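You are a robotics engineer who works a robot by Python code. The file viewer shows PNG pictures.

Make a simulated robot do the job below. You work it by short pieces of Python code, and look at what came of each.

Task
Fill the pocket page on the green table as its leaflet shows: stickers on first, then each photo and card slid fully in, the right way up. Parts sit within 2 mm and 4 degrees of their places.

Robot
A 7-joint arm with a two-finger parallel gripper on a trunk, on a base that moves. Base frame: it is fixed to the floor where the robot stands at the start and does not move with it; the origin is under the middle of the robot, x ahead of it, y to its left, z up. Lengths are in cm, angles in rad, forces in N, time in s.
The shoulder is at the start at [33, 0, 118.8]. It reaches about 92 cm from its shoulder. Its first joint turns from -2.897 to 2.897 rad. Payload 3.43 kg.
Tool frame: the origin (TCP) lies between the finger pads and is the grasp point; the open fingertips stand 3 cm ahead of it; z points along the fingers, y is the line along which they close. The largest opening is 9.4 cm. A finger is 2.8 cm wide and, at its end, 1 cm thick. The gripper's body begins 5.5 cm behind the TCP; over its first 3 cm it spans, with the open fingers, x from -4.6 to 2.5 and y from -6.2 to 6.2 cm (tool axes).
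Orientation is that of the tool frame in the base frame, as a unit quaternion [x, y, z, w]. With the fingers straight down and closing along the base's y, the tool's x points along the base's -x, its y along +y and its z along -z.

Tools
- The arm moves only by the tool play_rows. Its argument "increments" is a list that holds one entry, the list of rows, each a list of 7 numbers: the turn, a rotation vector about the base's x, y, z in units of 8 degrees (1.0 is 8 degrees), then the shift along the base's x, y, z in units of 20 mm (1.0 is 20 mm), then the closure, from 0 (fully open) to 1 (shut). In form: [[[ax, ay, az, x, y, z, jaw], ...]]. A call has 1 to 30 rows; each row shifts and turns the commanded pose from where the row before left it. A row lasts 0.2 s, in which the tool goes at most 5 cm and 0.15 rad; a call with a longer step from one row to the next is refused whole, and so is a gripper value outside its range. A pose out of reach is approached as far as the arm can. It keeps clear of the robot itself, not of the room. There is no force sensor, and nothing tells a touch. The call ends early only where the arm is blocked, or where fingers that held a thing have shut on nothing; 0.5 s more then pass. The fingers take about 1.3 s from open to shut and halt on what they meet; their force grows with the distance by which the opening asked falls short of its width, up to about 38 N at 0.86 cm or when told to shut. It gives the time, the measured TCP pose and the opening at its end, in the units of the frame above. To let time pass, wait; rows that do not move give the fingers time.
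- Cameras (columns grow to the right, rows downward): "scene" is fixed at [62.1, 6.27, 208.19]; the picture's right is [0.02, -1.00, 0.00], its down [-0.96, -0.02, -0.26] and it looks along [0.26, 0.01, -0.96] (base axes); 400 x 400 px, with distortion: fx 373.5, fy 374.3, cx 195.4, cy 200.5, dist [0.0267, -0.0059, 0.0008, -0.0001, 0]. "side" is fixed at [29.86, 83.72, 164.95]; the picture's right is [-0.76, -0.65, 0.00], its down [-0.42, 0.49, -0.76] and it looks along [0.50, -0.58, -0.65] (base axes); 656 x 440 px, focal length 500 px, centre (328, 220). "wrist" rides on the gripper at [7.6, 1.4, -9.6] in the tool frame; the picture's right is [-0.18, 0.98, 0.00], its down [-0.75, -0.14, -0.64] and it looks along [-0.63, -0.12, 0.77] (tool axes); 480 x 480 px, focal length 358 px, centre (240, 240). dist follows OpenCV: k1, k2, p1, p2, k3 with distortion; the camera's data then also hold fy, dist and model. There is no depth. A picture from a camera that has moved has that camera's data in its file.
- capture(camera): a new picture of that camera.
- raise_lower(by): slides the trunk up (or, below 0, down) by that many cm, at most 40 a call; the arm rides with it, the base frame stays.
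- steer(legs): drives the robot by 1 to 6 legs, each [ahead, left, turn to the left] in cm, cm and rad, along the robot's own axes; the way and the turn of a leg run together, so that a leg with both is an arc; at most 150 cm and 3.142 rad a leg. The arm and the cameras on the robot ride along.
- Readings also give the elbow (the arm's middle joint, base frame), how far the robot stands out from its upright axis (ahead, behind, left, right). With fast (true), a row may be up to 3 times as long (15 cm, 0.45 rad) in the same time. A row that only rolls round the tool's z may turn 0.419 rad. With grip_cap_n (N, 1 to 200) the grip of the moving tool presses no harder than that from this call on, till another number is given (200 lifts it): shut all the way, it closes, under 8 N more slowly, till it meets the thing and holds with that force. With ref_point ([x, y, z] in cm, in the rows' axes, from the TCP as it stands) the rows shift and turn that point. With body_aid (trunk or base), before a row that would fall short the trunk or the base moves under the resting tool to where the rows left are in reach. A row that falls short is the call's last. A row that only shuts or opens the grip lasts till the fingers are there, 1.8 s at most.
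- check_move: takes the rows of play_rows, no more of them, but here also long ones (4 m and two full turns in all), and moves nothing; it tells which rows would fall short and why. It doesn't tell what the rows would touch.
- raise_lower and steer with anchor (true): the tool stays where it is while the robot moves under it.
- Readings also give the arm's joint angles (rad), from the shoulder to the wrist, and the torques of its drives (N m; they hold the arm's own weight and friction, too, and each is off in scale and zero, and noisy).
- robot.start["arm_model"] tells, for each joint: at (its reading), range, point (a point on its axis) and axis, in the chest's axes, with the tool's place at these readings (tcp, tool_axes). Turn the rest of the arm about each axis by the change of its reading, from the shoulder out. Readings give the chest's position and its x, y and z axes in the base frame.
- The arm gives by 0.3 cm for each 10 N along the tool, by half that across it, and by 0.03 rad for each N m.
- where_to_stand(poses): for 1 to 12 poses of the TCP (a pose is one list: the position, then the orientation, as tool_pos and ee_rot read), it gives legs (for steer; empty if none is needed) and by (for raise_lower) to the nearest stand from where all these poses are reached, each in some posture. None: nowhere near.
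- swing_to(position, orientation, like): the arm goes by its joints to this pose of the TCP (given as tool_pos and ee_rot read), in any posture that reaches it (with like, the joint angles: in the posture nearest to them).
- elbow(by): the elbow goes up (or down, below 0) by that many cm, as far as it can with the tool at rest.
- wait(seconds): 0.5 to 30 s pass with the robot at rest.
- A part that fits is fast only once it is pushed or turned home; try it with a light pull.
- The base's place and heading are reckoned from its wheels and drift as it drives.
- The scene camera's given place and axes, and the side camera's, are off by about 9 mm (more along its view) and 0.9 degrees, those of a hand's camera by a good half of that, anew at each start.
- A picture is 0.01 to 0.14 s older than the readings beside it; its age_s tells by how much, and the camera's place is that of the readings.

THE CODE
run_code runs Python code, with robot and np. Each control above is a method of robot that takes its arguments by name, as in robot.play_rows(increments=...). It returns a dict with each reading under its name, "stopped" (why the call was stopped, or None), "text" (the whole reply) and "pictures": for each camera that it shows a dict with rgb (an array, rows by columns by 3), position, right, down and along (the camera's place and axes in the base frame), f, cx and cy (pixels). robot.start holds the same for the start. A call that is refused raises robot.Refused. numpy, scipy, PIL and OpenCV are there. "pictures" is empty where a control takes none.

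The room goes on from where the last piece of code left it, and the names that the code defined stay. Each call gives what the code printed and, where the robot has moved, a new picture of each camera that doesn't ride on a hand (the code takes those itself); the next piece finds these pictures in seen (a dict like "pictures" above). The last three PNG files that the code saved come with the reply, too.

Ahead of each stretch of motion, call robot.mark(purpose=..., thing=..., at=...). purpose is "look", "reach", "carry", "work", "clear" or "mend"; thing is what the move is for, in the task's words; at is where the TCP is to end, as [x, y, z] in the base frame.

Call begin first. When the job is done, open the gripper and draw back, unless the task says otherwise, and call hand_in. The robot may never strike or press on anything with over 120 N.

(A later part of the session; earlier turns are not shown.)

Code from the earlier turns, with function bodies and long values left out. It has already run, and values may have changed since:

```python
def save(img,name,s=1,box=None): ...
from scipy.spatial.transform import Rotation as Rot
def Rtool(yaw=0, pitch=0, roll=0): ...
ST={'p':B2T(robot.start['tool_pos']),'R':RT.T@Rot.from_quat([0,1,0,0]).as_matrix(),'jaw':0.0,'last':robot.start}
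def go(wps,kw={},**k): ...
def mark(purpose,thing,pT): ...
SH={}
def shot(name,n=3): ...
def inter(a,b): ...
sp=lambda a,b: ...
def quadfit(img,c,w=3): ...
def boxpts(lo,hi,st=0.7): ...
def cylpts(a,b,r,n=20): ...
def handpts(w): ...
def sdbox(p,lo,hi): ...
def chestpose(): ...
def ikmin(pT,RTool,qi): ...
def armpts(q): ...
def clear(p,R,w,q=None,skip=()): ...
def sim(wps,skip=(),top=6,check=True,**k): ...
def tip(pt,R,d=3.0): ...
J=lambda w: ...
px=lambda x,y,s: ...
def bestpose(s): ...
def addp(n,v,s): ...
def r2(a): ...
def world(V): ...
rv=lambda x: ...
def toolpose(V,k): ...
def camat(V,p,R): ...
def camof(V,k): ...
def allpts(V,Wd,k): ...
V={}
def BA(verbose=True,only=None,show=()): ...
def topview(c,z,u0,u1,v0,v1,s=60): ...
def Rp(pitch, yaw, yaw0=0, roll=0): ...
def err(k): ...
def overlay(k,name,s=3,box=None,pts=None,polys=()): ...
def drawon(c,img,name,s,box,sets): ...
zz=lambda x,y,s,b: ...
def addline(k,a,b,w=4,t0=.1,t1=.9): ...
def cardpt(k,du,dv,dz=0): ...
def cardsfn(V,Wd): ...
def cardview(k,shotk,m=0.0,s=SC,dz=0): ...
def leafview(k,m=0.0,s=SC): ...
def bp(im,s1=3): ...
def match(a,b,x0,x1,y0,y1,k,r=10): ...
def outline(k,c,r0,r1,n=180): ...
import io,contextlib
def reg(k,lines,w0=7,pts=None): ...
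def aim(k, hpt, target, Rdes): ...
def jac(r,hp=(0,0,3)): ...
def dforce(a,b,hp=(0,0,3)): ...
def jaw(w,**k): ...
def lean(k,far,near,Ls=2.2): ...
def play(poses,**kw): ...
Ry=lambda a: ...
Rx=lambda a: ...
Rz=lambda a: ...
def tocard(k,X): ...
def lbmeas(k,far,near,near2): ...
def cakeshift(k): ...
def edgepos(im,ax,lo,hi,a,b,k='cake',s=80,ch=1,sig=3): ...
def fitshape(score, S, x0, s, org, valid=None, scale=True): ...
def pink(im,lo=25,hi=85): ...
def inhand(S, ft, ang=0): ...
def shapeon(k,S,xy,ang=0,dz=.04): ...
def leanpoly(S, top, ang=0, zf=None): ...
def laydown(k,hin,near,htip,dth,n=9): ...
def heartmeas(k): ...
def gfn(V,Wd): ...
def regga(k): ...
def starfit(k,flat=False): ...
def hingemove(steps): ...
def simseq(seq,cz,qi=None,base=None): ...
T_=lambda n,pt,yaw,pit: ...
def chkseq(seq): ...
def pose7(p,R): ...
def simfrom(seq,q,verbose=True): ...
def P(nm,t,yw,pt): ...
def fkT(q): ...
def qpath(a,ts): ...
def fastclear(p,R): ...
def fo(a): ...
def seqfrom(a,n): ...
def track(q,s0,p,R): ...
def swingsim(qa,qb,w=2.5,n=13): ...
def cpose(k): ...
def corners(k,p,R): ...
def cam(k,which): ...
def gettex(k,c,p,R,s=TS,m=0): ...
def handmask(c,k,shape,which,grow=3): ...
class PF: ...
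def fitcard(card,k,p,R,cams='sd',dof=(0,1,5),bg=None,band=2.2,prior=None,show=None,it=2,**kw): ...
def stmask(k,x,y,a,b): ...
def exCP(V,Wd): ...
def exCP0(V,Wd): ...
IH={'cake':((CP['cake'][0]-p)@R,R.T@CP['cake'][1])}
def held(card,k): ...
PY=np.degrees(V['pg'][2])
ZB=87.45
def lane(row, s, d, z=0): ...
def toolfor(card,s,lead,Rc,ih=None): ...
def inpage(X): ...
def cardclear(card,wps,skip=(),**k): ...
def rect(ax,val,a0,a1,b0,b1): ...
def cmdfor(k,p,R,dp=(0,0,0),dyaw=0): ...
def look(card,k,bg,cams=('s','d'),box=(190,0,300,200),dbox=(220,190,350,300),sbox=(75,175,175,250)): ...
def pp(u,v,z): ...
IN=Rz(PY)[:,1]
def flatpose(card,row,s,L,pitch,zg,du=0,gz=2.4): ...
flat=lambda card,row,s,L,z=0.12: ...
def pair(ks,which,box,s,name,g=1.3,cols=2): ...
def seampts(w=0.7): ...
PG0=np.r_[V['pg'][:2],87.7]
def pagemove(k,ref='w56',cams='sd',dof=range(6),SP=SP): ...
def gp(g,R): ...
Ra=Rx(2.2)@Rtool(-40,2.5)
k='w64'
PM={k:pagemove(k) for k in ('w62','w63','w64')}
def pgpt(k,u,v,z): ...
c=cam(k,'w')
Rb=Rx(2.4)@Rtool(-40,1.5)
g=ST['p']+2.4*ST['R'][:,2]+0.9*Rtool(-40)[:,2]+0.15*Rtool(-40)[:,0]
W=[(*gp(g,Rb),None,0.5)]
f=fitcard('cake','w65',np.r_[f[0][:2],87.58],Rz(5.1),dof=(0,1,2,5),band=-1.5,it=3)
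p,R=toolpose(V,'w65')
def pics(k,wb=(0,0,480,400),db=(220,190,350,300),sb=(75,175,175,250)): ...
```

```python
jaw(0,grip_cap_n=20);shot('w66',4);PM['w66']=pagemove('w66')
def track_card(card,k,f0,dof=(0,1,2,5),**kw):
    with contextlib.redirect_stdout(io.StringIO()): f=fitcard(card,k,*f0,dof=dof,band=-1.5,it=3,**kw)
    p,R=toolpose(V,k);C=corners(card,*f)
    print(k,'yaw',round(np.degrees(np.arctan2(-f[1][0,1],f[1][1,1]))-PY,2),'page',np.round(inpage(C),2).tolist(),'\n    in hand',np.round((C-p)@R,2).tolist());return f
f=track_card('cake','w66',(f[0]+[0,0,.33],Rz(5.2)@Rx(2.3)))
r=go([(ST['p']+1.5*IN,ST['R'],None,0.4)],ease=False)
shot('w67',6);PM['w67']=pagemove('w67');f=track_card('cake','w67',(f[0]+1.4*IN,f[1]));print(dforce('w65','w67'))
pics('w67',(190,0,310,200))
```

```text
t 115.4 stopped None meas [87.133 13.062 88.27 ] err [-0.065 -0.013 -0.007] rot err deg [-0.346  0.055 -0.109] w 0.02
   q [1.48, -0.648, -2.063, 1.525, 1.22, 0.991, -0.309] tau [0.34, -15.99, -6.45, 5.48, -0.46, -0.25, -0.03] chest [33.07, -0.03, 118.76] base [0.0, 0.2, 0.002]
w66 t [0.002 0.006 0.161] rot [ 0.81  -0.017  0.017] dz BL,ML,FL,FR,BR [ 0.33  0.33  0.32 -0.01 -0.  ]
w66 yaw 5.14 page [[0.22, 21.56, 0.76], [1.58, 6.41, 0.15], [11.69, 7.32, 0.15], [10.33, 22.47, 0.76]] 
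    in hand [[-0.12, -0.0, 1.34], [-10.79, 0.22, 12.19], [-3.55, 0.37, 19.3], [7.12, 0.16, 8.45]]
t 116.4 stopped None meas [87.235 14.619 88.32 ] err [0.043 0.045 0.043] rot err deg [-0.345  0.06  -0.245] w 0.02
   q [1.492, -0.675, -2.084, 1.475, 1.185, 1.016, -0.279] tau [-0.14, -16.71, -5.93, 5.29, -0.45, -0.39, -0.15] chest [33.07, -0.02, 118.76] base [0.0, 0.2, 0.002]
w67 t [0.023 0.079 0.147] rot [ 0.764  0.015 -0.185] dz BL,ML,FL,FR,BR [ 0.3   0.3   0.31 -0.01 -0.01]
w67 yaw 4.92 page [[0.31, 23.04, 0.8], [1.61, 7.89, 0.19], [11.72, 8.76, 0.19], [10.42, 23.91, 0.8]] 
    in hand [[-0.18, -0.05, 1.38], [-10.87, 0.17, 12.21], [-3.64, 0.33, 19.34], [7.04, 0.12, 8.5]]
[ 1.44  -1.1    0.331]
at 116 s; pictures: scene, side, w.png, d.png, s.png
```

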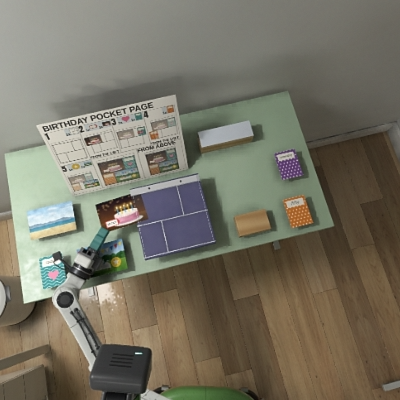

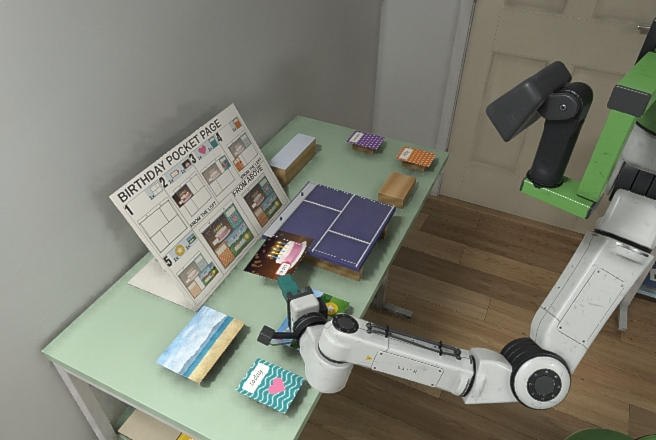

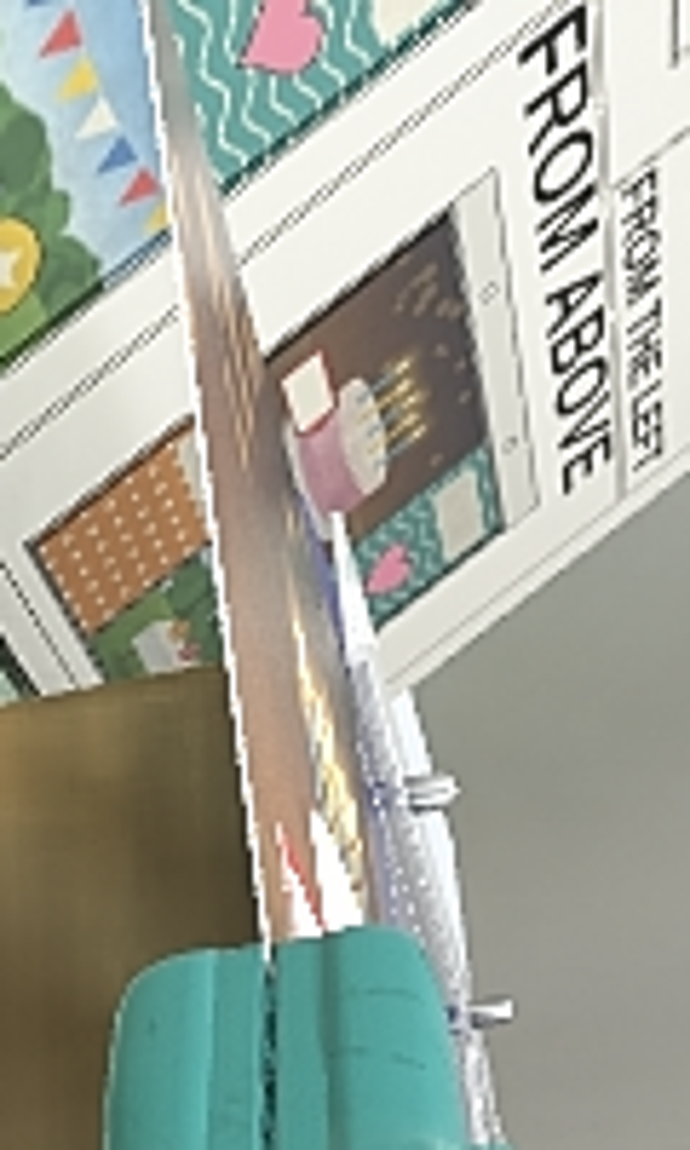

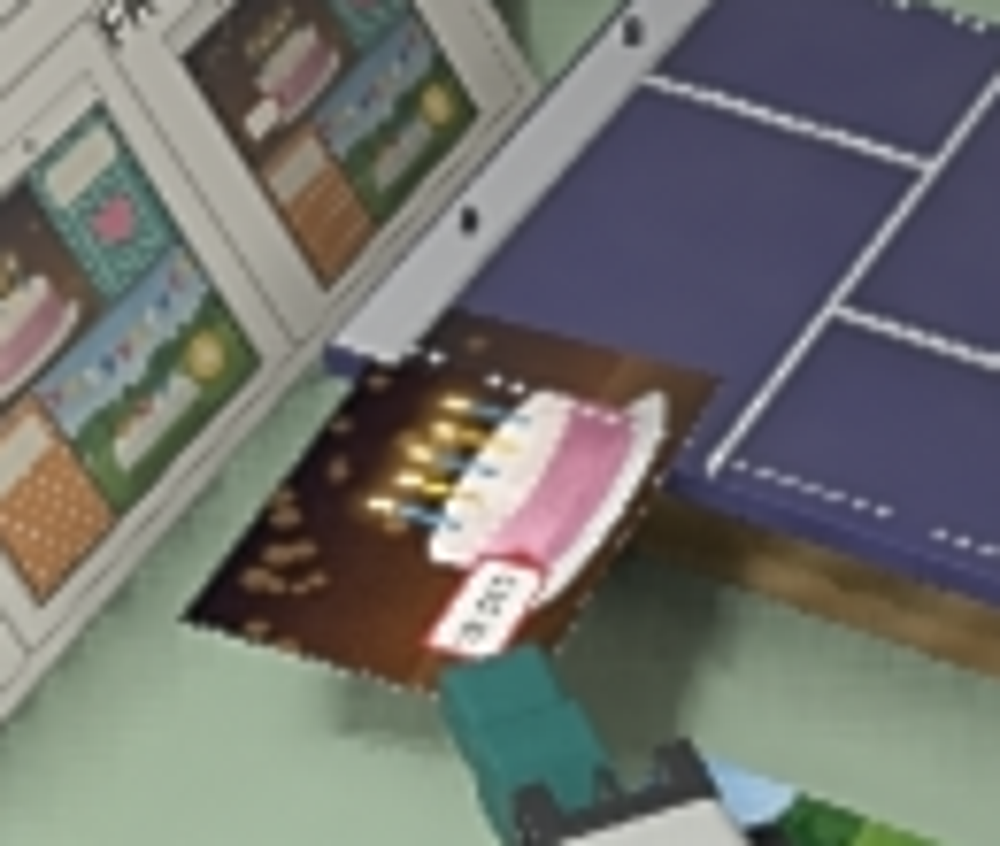

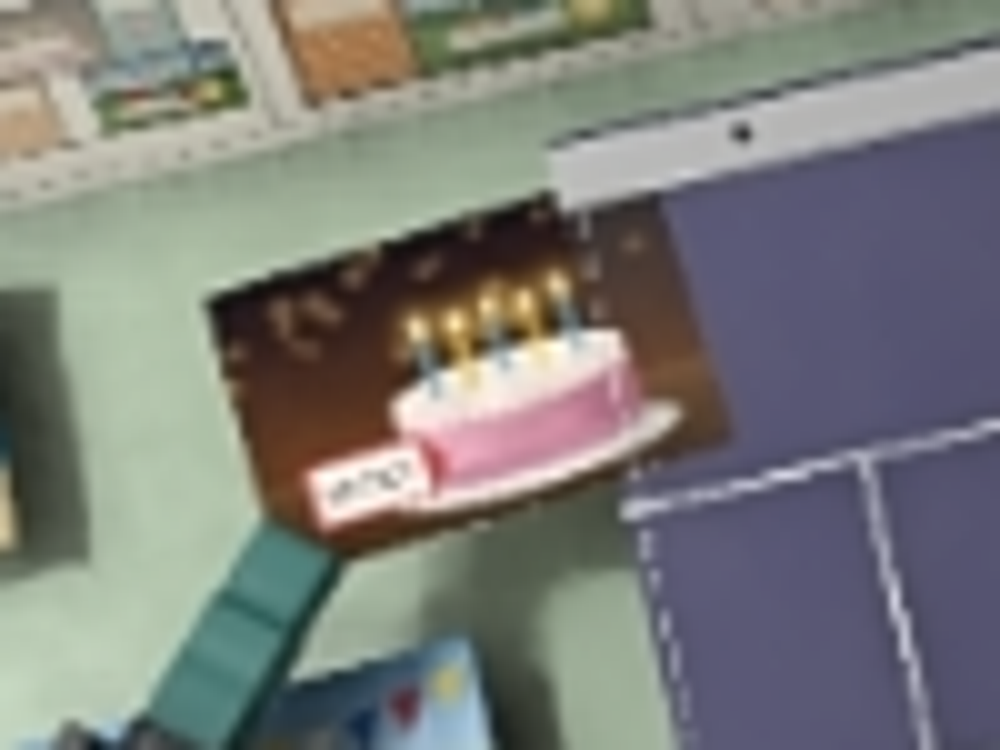

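```python
def setIH(card,k,f):
    p,R=toolpose(V,k);t=(f[0]-p)@R;t[1]=0.02;e=R.T@f[1][:,1];e[1]=0;e/=np.linalg.norm(e);n=np.array([0,np.sign((R.T@f[1][:,2])[1]),0]);t[1]*=n[1];IH[card]=(t,np.array([np.cross(e,n),e,n]).T)
setIH('cake','w67',f)
Rc=Rz(PY)@Rx(3.5)
a=toolfor('cake',1,lane(1,1,-0.5,0.12),Rc);b=toolfor('cake',1,lane(1,1,-0.6,0.7),Rc)
W=[(*a,None,0.8),(*b,None,0.4)];sim(W,check=False)
r=go(W,w=0.04)
shot('w68',6);PM['w68']=pagemove('w68');print(np.round(inpage(corners('cake',*held('cake','w68'))),2).tolist());f=track_card('cake','w68',held('cake','w68'))
pics('w68',(190,0,310,200))
c=cam('w68','w');drawon(c,c['rgb'],'w.png',6,(190,0,300,200),[corners('cake',*held('cake','w68'))])
```

```text
9 rows; end q [ 1.6  -0.8  -2.2   1.2   1.04  1.21 -0.13] ik err 0.0
   [(('rail', 'garden'), (0.45, 0)), (('body', 'garden'), (0.54, 1)), (('body', 'teal'), (1.04, 5)), (('flange', 'garden'), (1.48, 1)), (('flange', 'teal'), (1.7, 4)), (('wrist', 'teal'), (1.97, 3))]
t 118.7 stopped None meas [87.345 19.335 89.13 ] err [0.059 0.033 0.003] rot err deg [ 0.02  -0.012  0.206] w 0.02
   q [1.58, -0.831, -2.143, 1.192, 0.993, 1.183, -0.108] tau [0.08, -19.97, -6.91, 5.28, -0.91, -0.14, -0.19] chest [33.08, -0.02, 118.81] base [0.0, 0.2, 0.002]
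w68 t [0.    0.096 0.059] rot [ 0.298  0.019 -0.333] dz BL,ML,FL,FR,BR [ 0.12  0.12  0.12  0.   -0.01]
[[0.29, 27.65, 1.62], [0.33, 12.46, 0.67], [10.48, 12.49, 0.67], [10.44, 27.68, 1.62]]
w68 yaw 0.1 page [[0.38, 27.74, 1.67], [0.41, 12.55, 0.72], [10.56, 12.57, 0.72], [10.53, 27.76, 1.67]] 
    in hand [[-0.05, 0.07, 1.37], [-10.75, 0.07, 12.2], [-3.53, 0.07, 19.34], [7.17, 0.07, 8.51]]
at 119 s; pictures: scene, side, d.png, s.png, w.png
```

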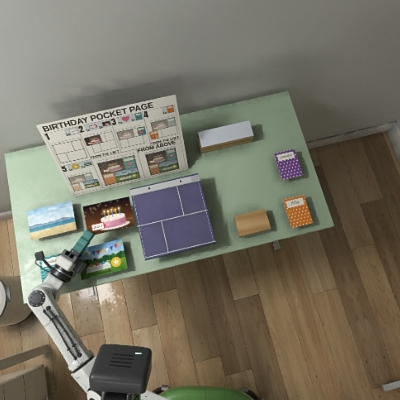

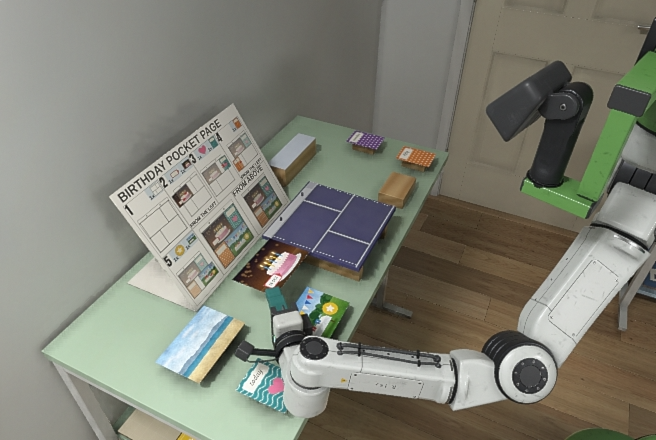

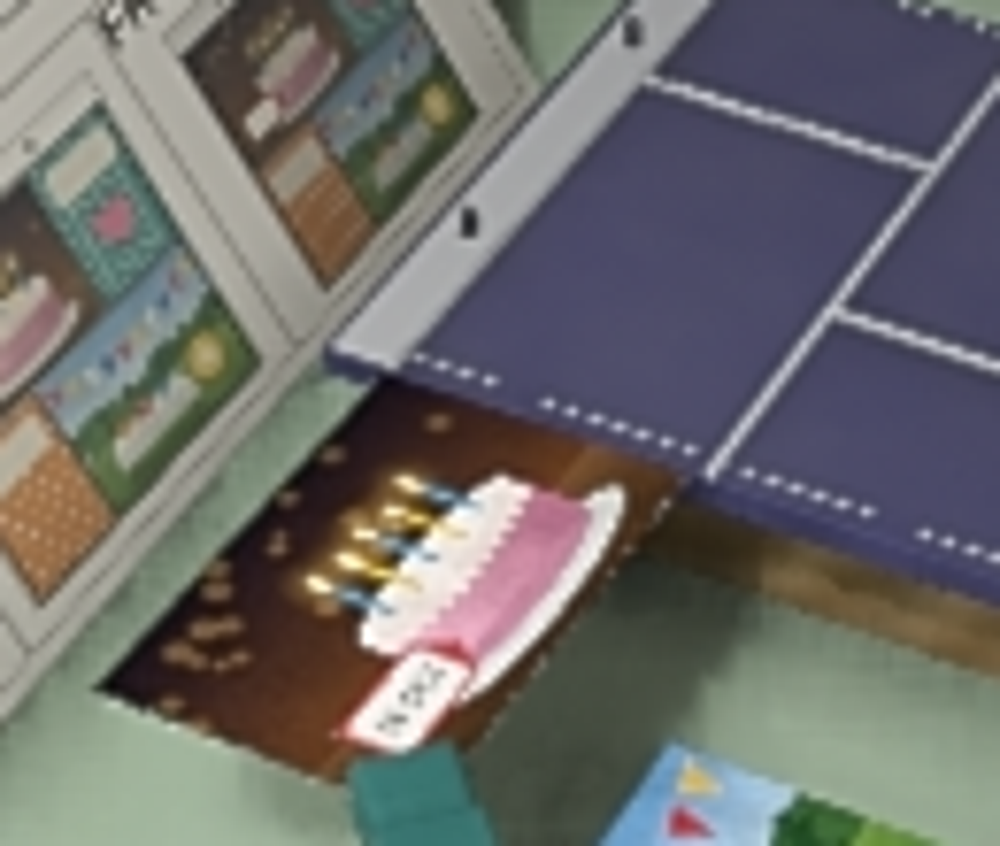

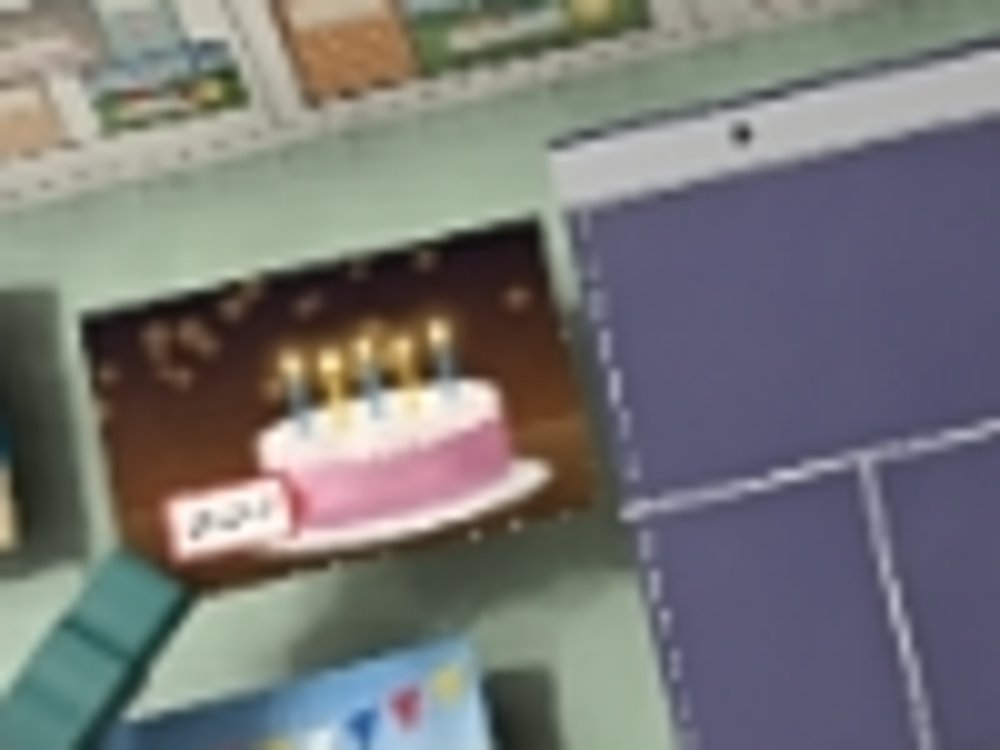

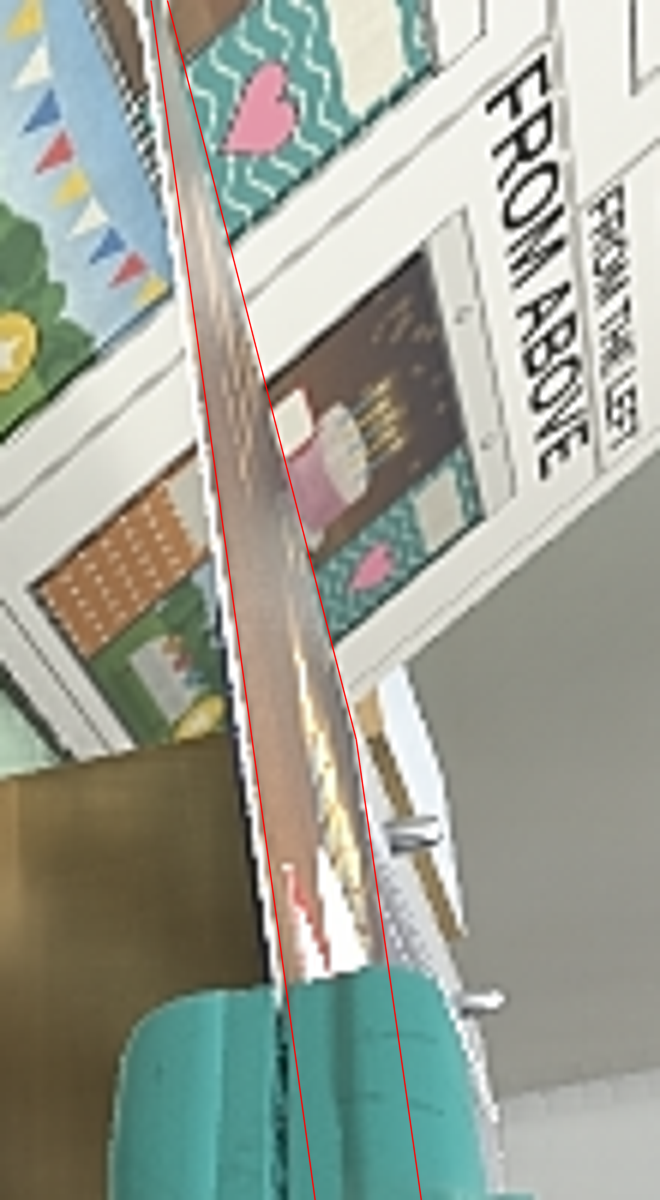

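```python
shot('w69',6);PM['w69']=pagemove('w69');print(robot.capture(camera='scene').get('time'))
for w in 'sd': pagemove('w69',cams=w,dof=(0,1,5))
pair(['w56','w69'],'d',(250,175,405,285),5,'c.png')
pair(['w56','w69'],'s',(120,165,225,270),7,'a.png')
```

```text
w69 t [-0.     0.097  0.059] rot [ 0.298  0.018 -0.332] dz BL,ML,FL,FR,BR [ 0.12  0.12  0.12  0.   -0.01]
None
w69 t [0.004 0.095 0.   ] rot [ 0.     0.    -0.376] dz BL,ML,FL,FR,BR [0. 0. 0. 0. 0.]
w69 t [0.028 0.035 0.   ] rot [ 0.     0.    -0.387] dz BL,ML,FL,FR,BR [0. 0. 0. 0. 0.]
at 119 s; pictures: c.png, a.png
```

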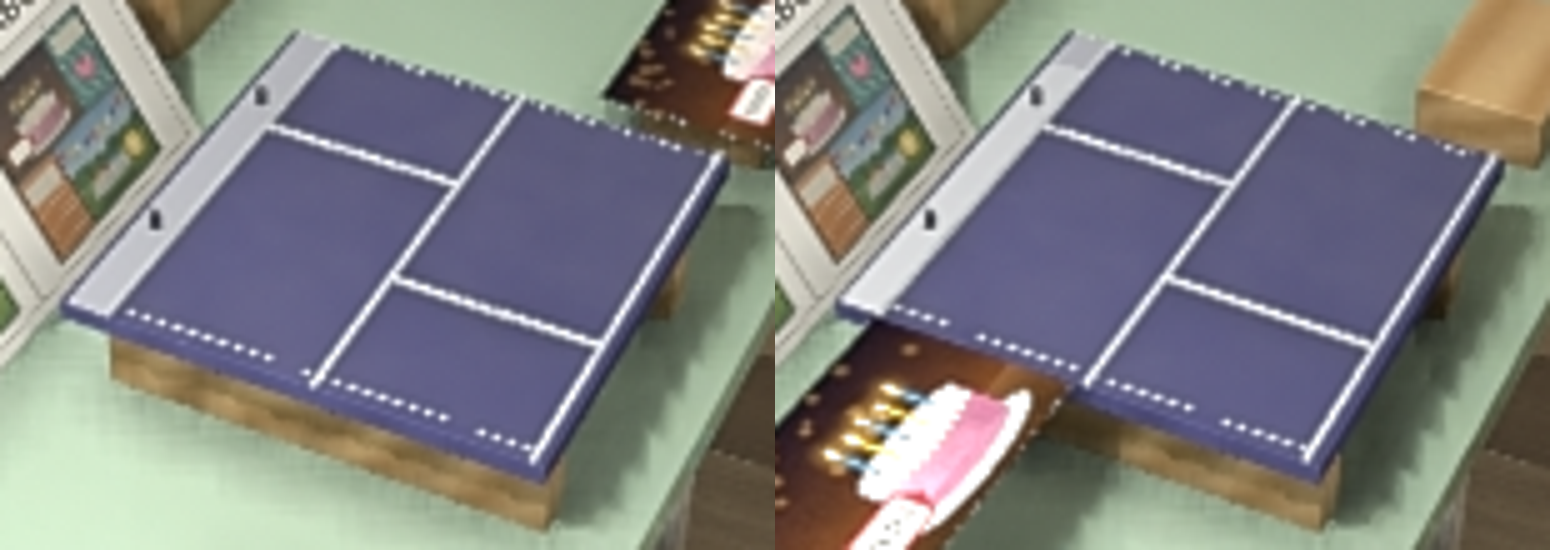

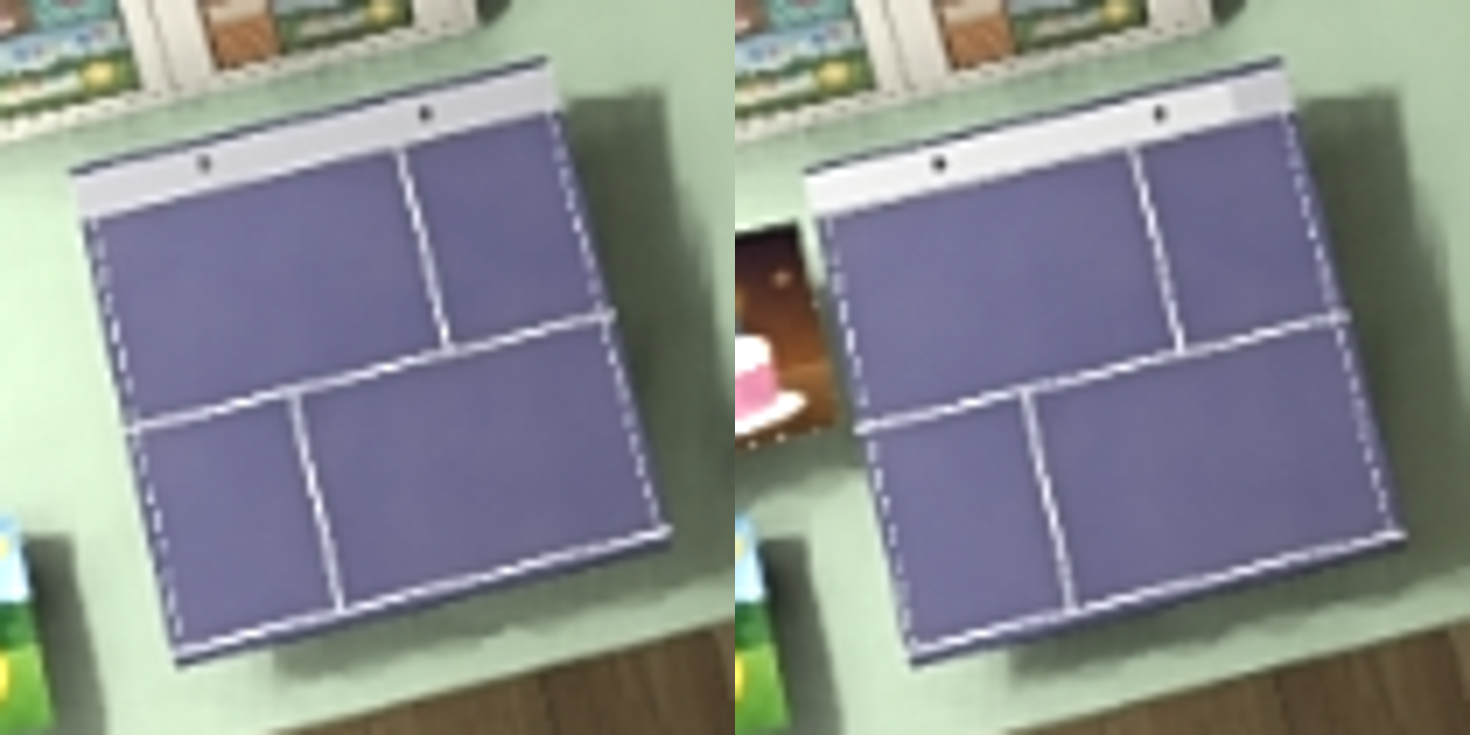

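```python
setIH('cake','w68',f)
def lanek(k,row,s,d,z=0,du=0):
    t,R=PM[k];X=lane(row,s,d);Y=PG0+t+R@(X-PG0);return np.r_[Y[0]+du,Y[1],ZB+z]
def pyaw(k): return PY+np.degrees(Rot.from_matrix(PM[k][1]).as_rotvec()[2])
Rc=Rz(pyaw('w69'))@Rx(2.7)
mark('carry','cake photo',[87.2,14.8,88.3])
a=cmdfor('w68',*toolfor('cake',1,lanek('w69',1,1,0.15,0.68,-0.02),Rc));b=cmdfor('w68',*toolfor('cake',1,lanek('w69',1,1,0.25,0.14,-0.02),Rc))
W=[(*a,None,0.4),(*b,None,0.22)];sim(W,check=False,ease=False)
r=go(W,kw=dict(grip_cap_n=10),ease=False)
shot('w70',6);PM['w70']=pagemove('w70');print(np.round(inpage(corners('cake',*held('cake','w70'))),2).tolist());f=track_card('cake','w70',held('cake','w70'))
pics('w70',(190,0,310,200))
c=cam('w70','w');drawon(c,c['rgb'],'w.png',11,(215,70,295,175),[corners('cake',*held('cake','w70'))])
```

```text
5 rows; end q [ 1.59 -0.81 -2.14  1.19  0.99  1.19 -0.1 ] ik err 0.0
   [(('rail', 'garden'), (0.41, 4)), (('body', 'garden'), (0.47, 4)), (('body', 'teal'), (0.88, 4)), (('flange', 'teal'), (1.45, 4)), (('wrist', 'teal'), (1.68, 4)), (('flange', 'garden'), (1.98, 4))]
t 120.0 stopped None meas [87.401 18.512 88.45 ] err [0.135 0.089 0.105] rot err deg [0.028 0.104 0.059] w 0.02
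   q [1.583, -0.819, -2.135, 1.19, 0.983, 1.183, -0.101] tau [0.59, -20.21, -7.06, 4.7, -1.06, -0.01, -0.05] chest [33.08, -0.02, 118.81] base [0.0, 0.2, 0.002]
w70 t [ 0.007  0.091 -0.013] rot [-0.061 -0.012 -0.333] dz BL,ML,FL,FR,BR [-0.02 -0.03 -0.03 -0.    0.  ]
[[0.43, 26.84, 0.94], [0.33, 11.64, 0.25], [10.48, 11.57, 0.21], [10.58, 26.78, 0.91]]
w70 yaw -0.34 page [[0.35, 26.88, 0.97], [0.26, 11.68, 0.27], [10.41, 11.62, 0.24], [10.5, 26.82, 0.94]] 
    in hand [[-0.09, 0.05, 1.29], [-10.77, 0.05, 12.12], [-3.55, 0.04, 19.25], [7.14, 0.04, 8.41]]
at 120 s; pictures: scene, side, d.png, s.png, w.png
```

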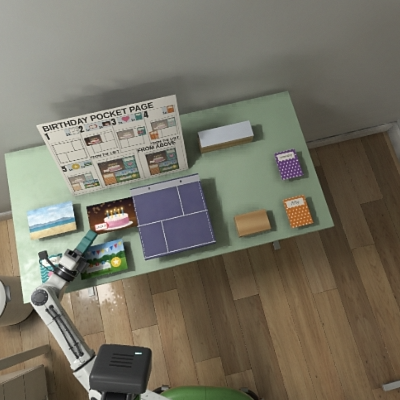

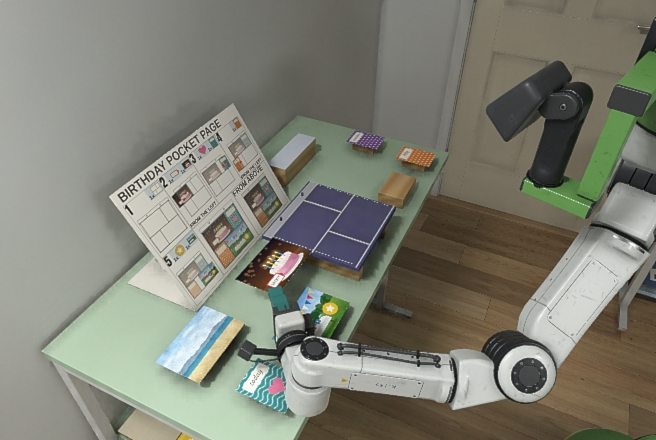

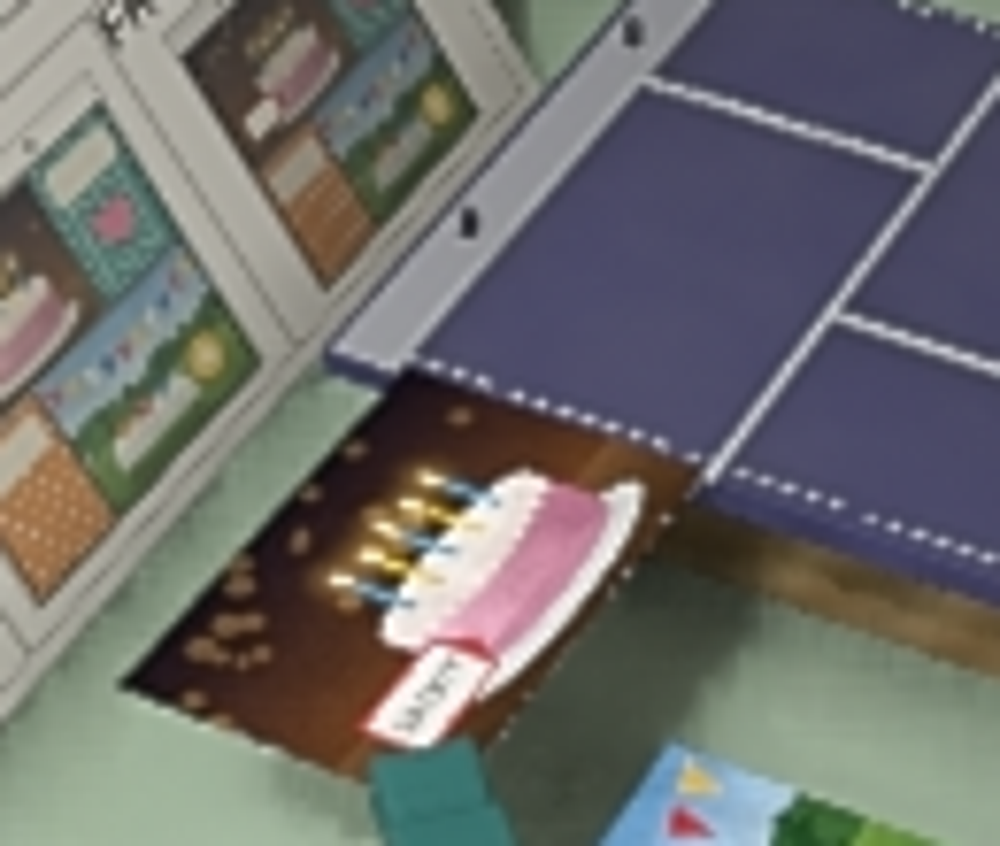

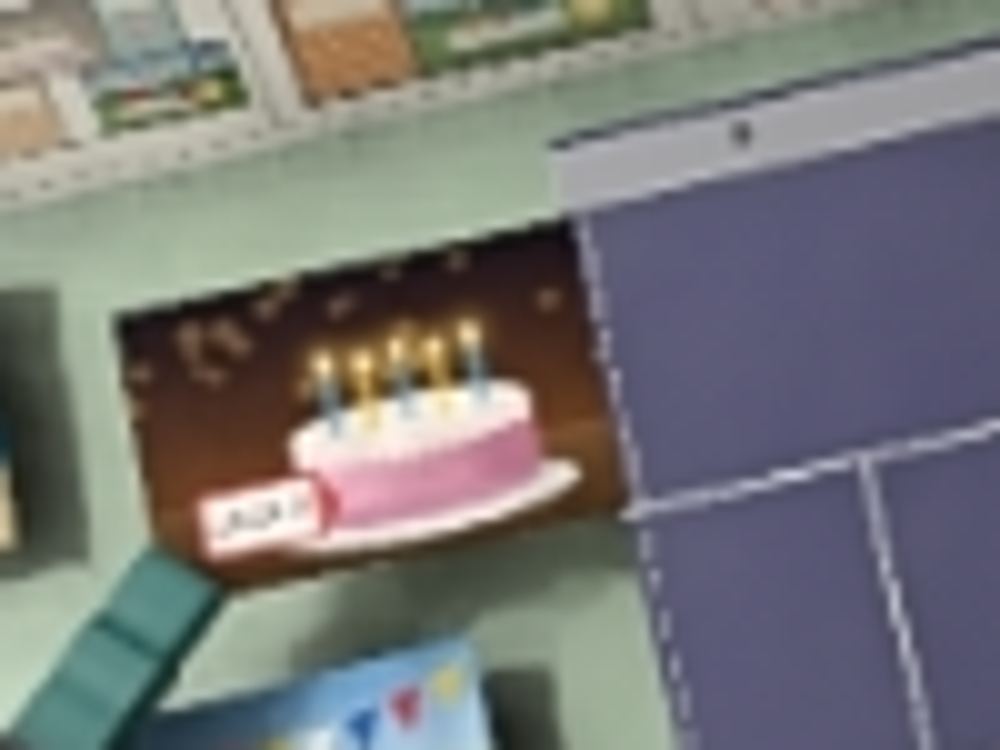

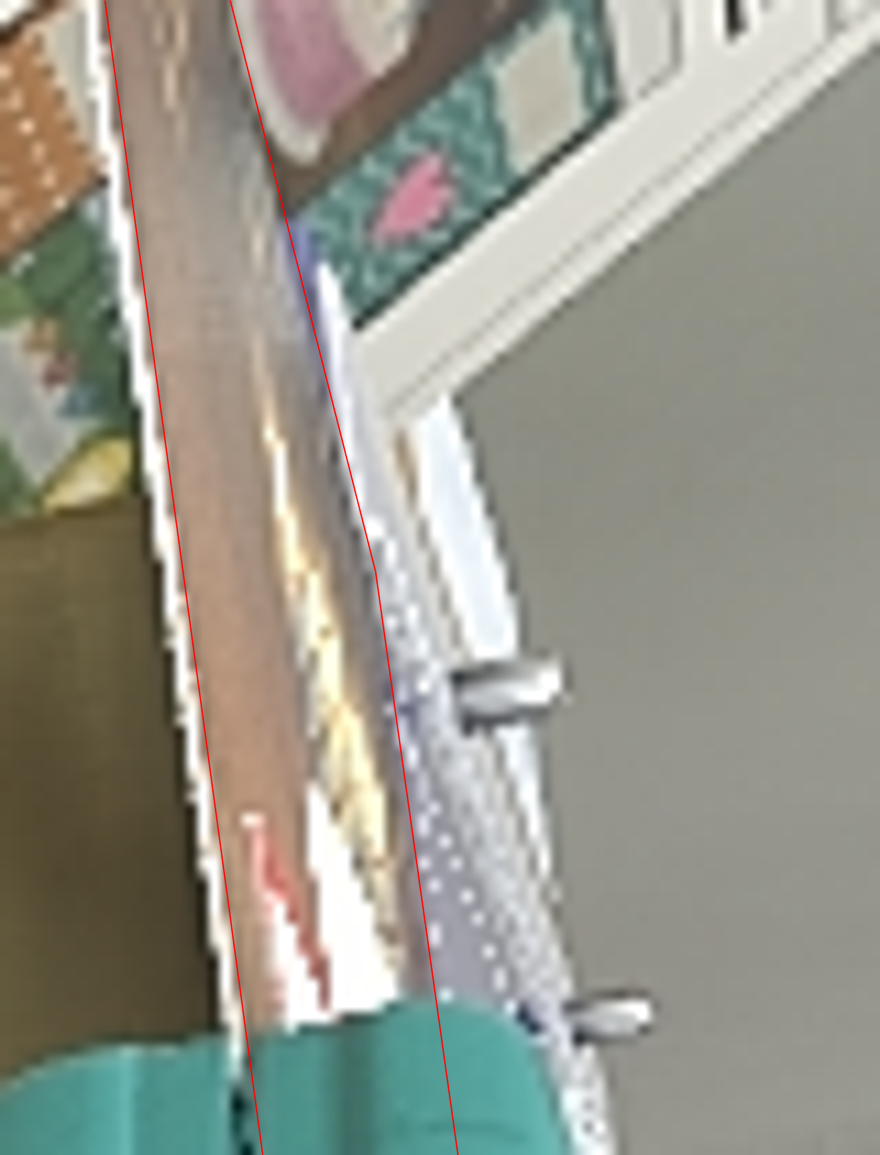

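```python
IN=Rz(pyaw('w70'))[:,1]
r=go([(ST['p']-1.5*IN+[0.06,0,0.02],ST['R'],None,0.35)],ease=False)
def step(card,k,wb=(215,50,295,175),**kw):
    shot(k,6);PM[k]=pagemove(k);h=held(card,k);print('held',np.round(inpage(corners(card,*h)),2).tolist());f=track_card(card,k,h)
    pics(k,wb,**kw);c=cam(k,'w');drawon(c,c['rgb'],'w.png',1150/max(wb[3]-wb[1],wb[2]-wb[0]),wb,[corners(card,*h)]);return f
f=step('cake','w71');print(dforce('w70','w71'))
```

```text
t 121.3 stopped None meas [87.354 16.888 88.22 ] err [ 0.03  -0.036 -0.145] rot err deg [0.028 0.104 0.059] w 0.02
   q [1.562, -0.794, -2.1, 1.258, 0.998, 1.141, -0.127] tau [-0.02, -18.33, -6.17, 5.77, -0.86, -0.19, -0.09] chest [33.08, -0.03, 118.81] base [0.0, 0.2, 0.002]
w71 t [-0.007 -0.015 -0.004] rot [ 0.007  0.034 -0.12 ] dz BL,ML,FL,FR,BR [-0.01 -0.    0.    0.   -0.01]
held [[0.41, 25.25, 0.89], [0.31, 10.05, 0.2], [10.46, 9.98, 0.16], [10.56, 25.19, 0.86]]
w71 yaw -0.37 page [[0.37, 25.32, 0.91], [0.27, 10.12, 0.22], [10.42, 10.05, 0.19], [10.52, 25.26, 0.88]] 
    in hand [[-0.04, 0.04, 1.3], [-10.73, 0.04, 12.13], [-3.51, 0.04, 19.26], [7.18, 0.04, 8.43]]
[-1.376  0.588  1.207]
at 121 s; pictures: scene, side, d.png, s.png, w.png
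```

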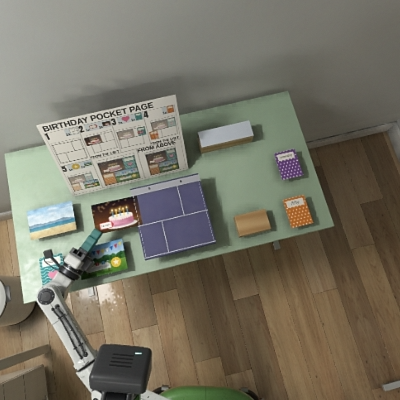

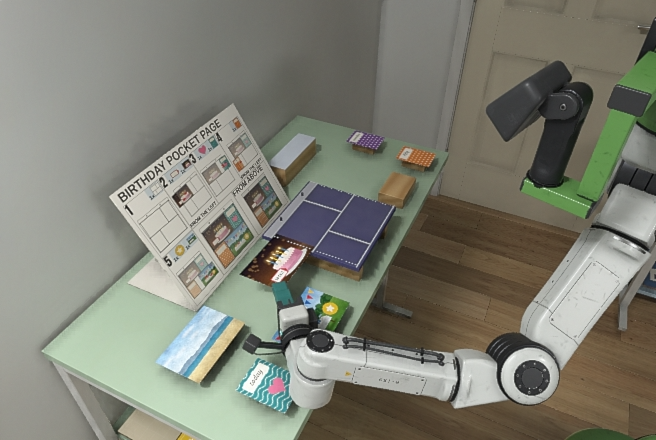

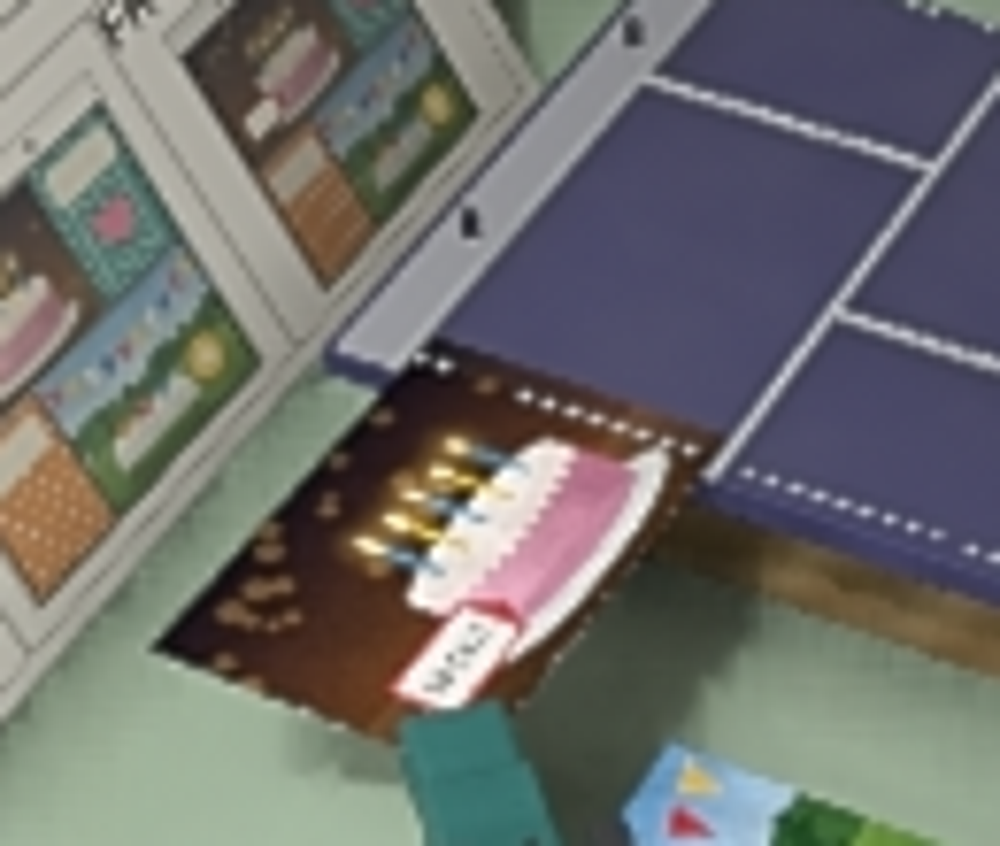

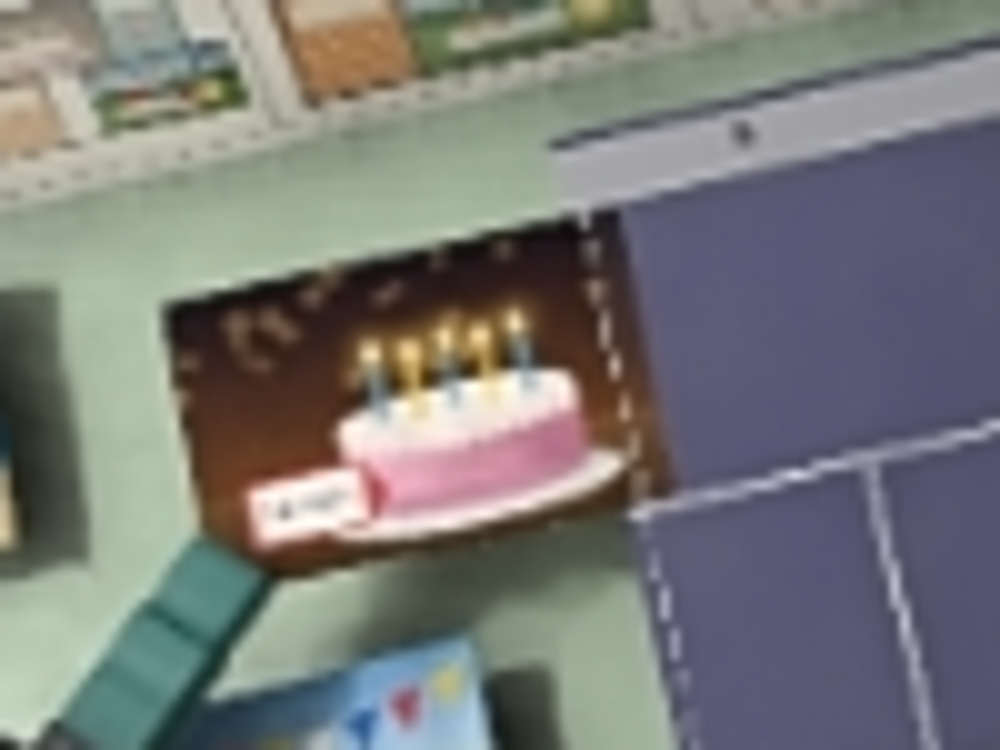

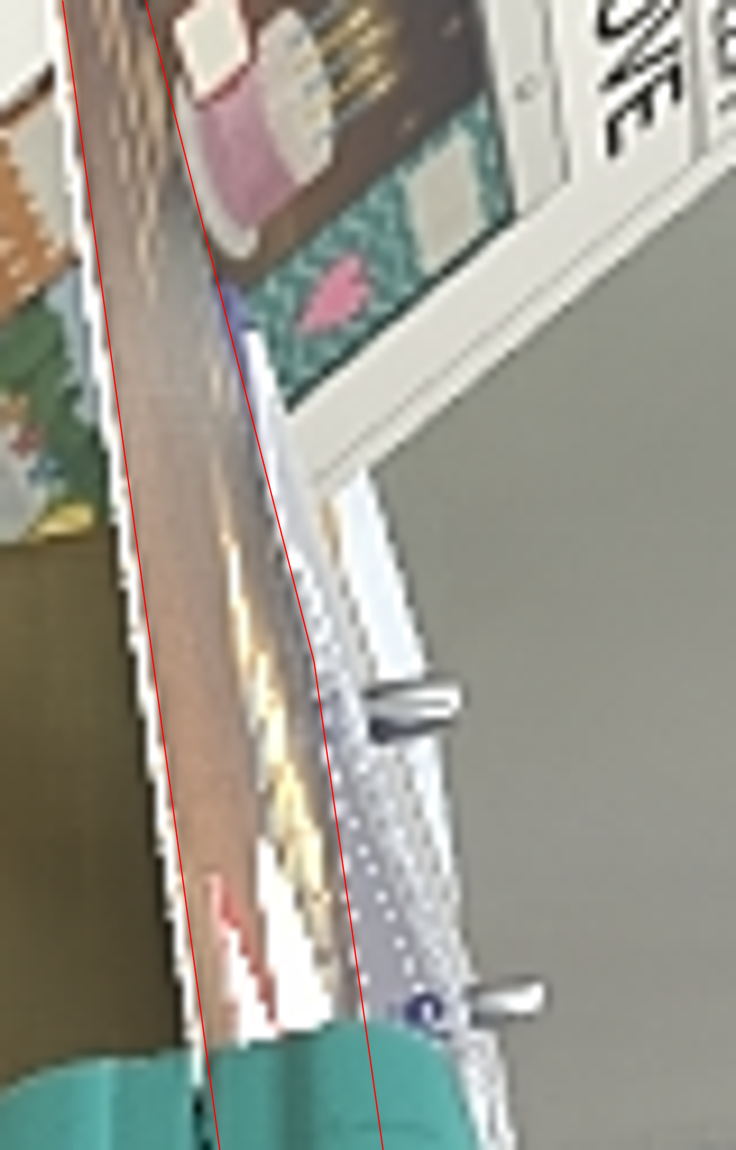

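```python
setIH('cake','w71',f)
Rc=Rz(PY-0.1)@Rx(2.25)
a=cmdfor('w71',*toolfor('cake',1,lane(1,1,3.1,0.19)+[0.0,0,0],Rc));print(a[0]-ST['p'])
W=[(*a,None,0.35)];sim(W,check=False,ease=False)
r=go(W,ease=False)
f=step('cake','w72');print(dforce('w71','w72'))
def tint(card,kk,ff,rows=slice(6,14),c0=44):
    for w in 'sd':
        t=gettex(card,cam(kk,w),*ff,s=5,m=0.6);print(kk,w,np.round(t[rows,c0:].mean((0,2))).astype(int).tolist())
tint('cake','w72',f)
```

```text
[-0.126 -1.403 -0.117]
5 rows; end q [ 1.54 -0.77 -2.08  1.31  1.01  1.11 -0.14] ik err 0.0
   [(('rail', 'garden'), (0.28, 4)), (('body', 'garden'), (0.32, 4)), (('flange', 'garden'), (1.16, 4)), (('flange', 'teal'), (1.42, 2)), (('wrist', 'teal'), (1.65, 1)), (('body', 'teal'), (2.37, 0))]
t 122.7 stopped None meas [87.28  15.509 88.14 ] err [ 0.082 -0.012 -0.108] rot err deg [ 0.151 -0.038 -0.136] w 0.02
   q [1.541, -0.773, -2.073, 1.311, 1.007, 1.11, -0.138] tau [-0.24, -17.19, -6.07, 5.52, -0.84, -0.25, -0.11] chest [33.08, -0.02, 118.81] base [0.0, 0.2, 0.002]
w72 t [-0.002 -0.12   0.005] rot [-0.018  0.033  0.399] dz BL,ML,FL,FR,BR [-0.01  0.    0.01  0.02  0.  ]
held [[0.21, 24.0, 0.77], [0.12, 8.79, 0.12], [10.27, 8.74, 0.15], [10.36, 23.94, 0.79]]
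w72 yaw -0.39 page [[0.23, 23.93, 0.81], [0.13, 8.72, 0.17], [10.28, 8.65, 0.2], [10.38, 23.85, 0.84]] 
    in hand [[-0.07, 0.07, 1.37], [-10.78, 0.07, 12.18], [-3.56, 0.07, 19.32], [7.14, 0.07, 8.5]]
[-0.347  0.087  0.462]
w72 s [31, 31, 34, 38, 39, 36, 31, 29, 30, 30, 30, 29, 31, 35, 42, 44, 40, 34, 27, 25, 38, 66, 86, 77, 49, 41, 43, 44, 45, 45, 44, 43, 41, 40, 55, 85, 103, 102]
w72 d [30, 31, 34, 38, 38, 33, 29, 29, 29, 29, 29, 29, 31, 37, 43, 44, 39, 31, 23, 24, 48, 111, 147, 98, 47, 33, 35, 39, 40, 39, 39, 38, 36, 39, 54, 77, 89, 88]
at 123 s; pictures: scene, side, d.png, s.png, w.png
```

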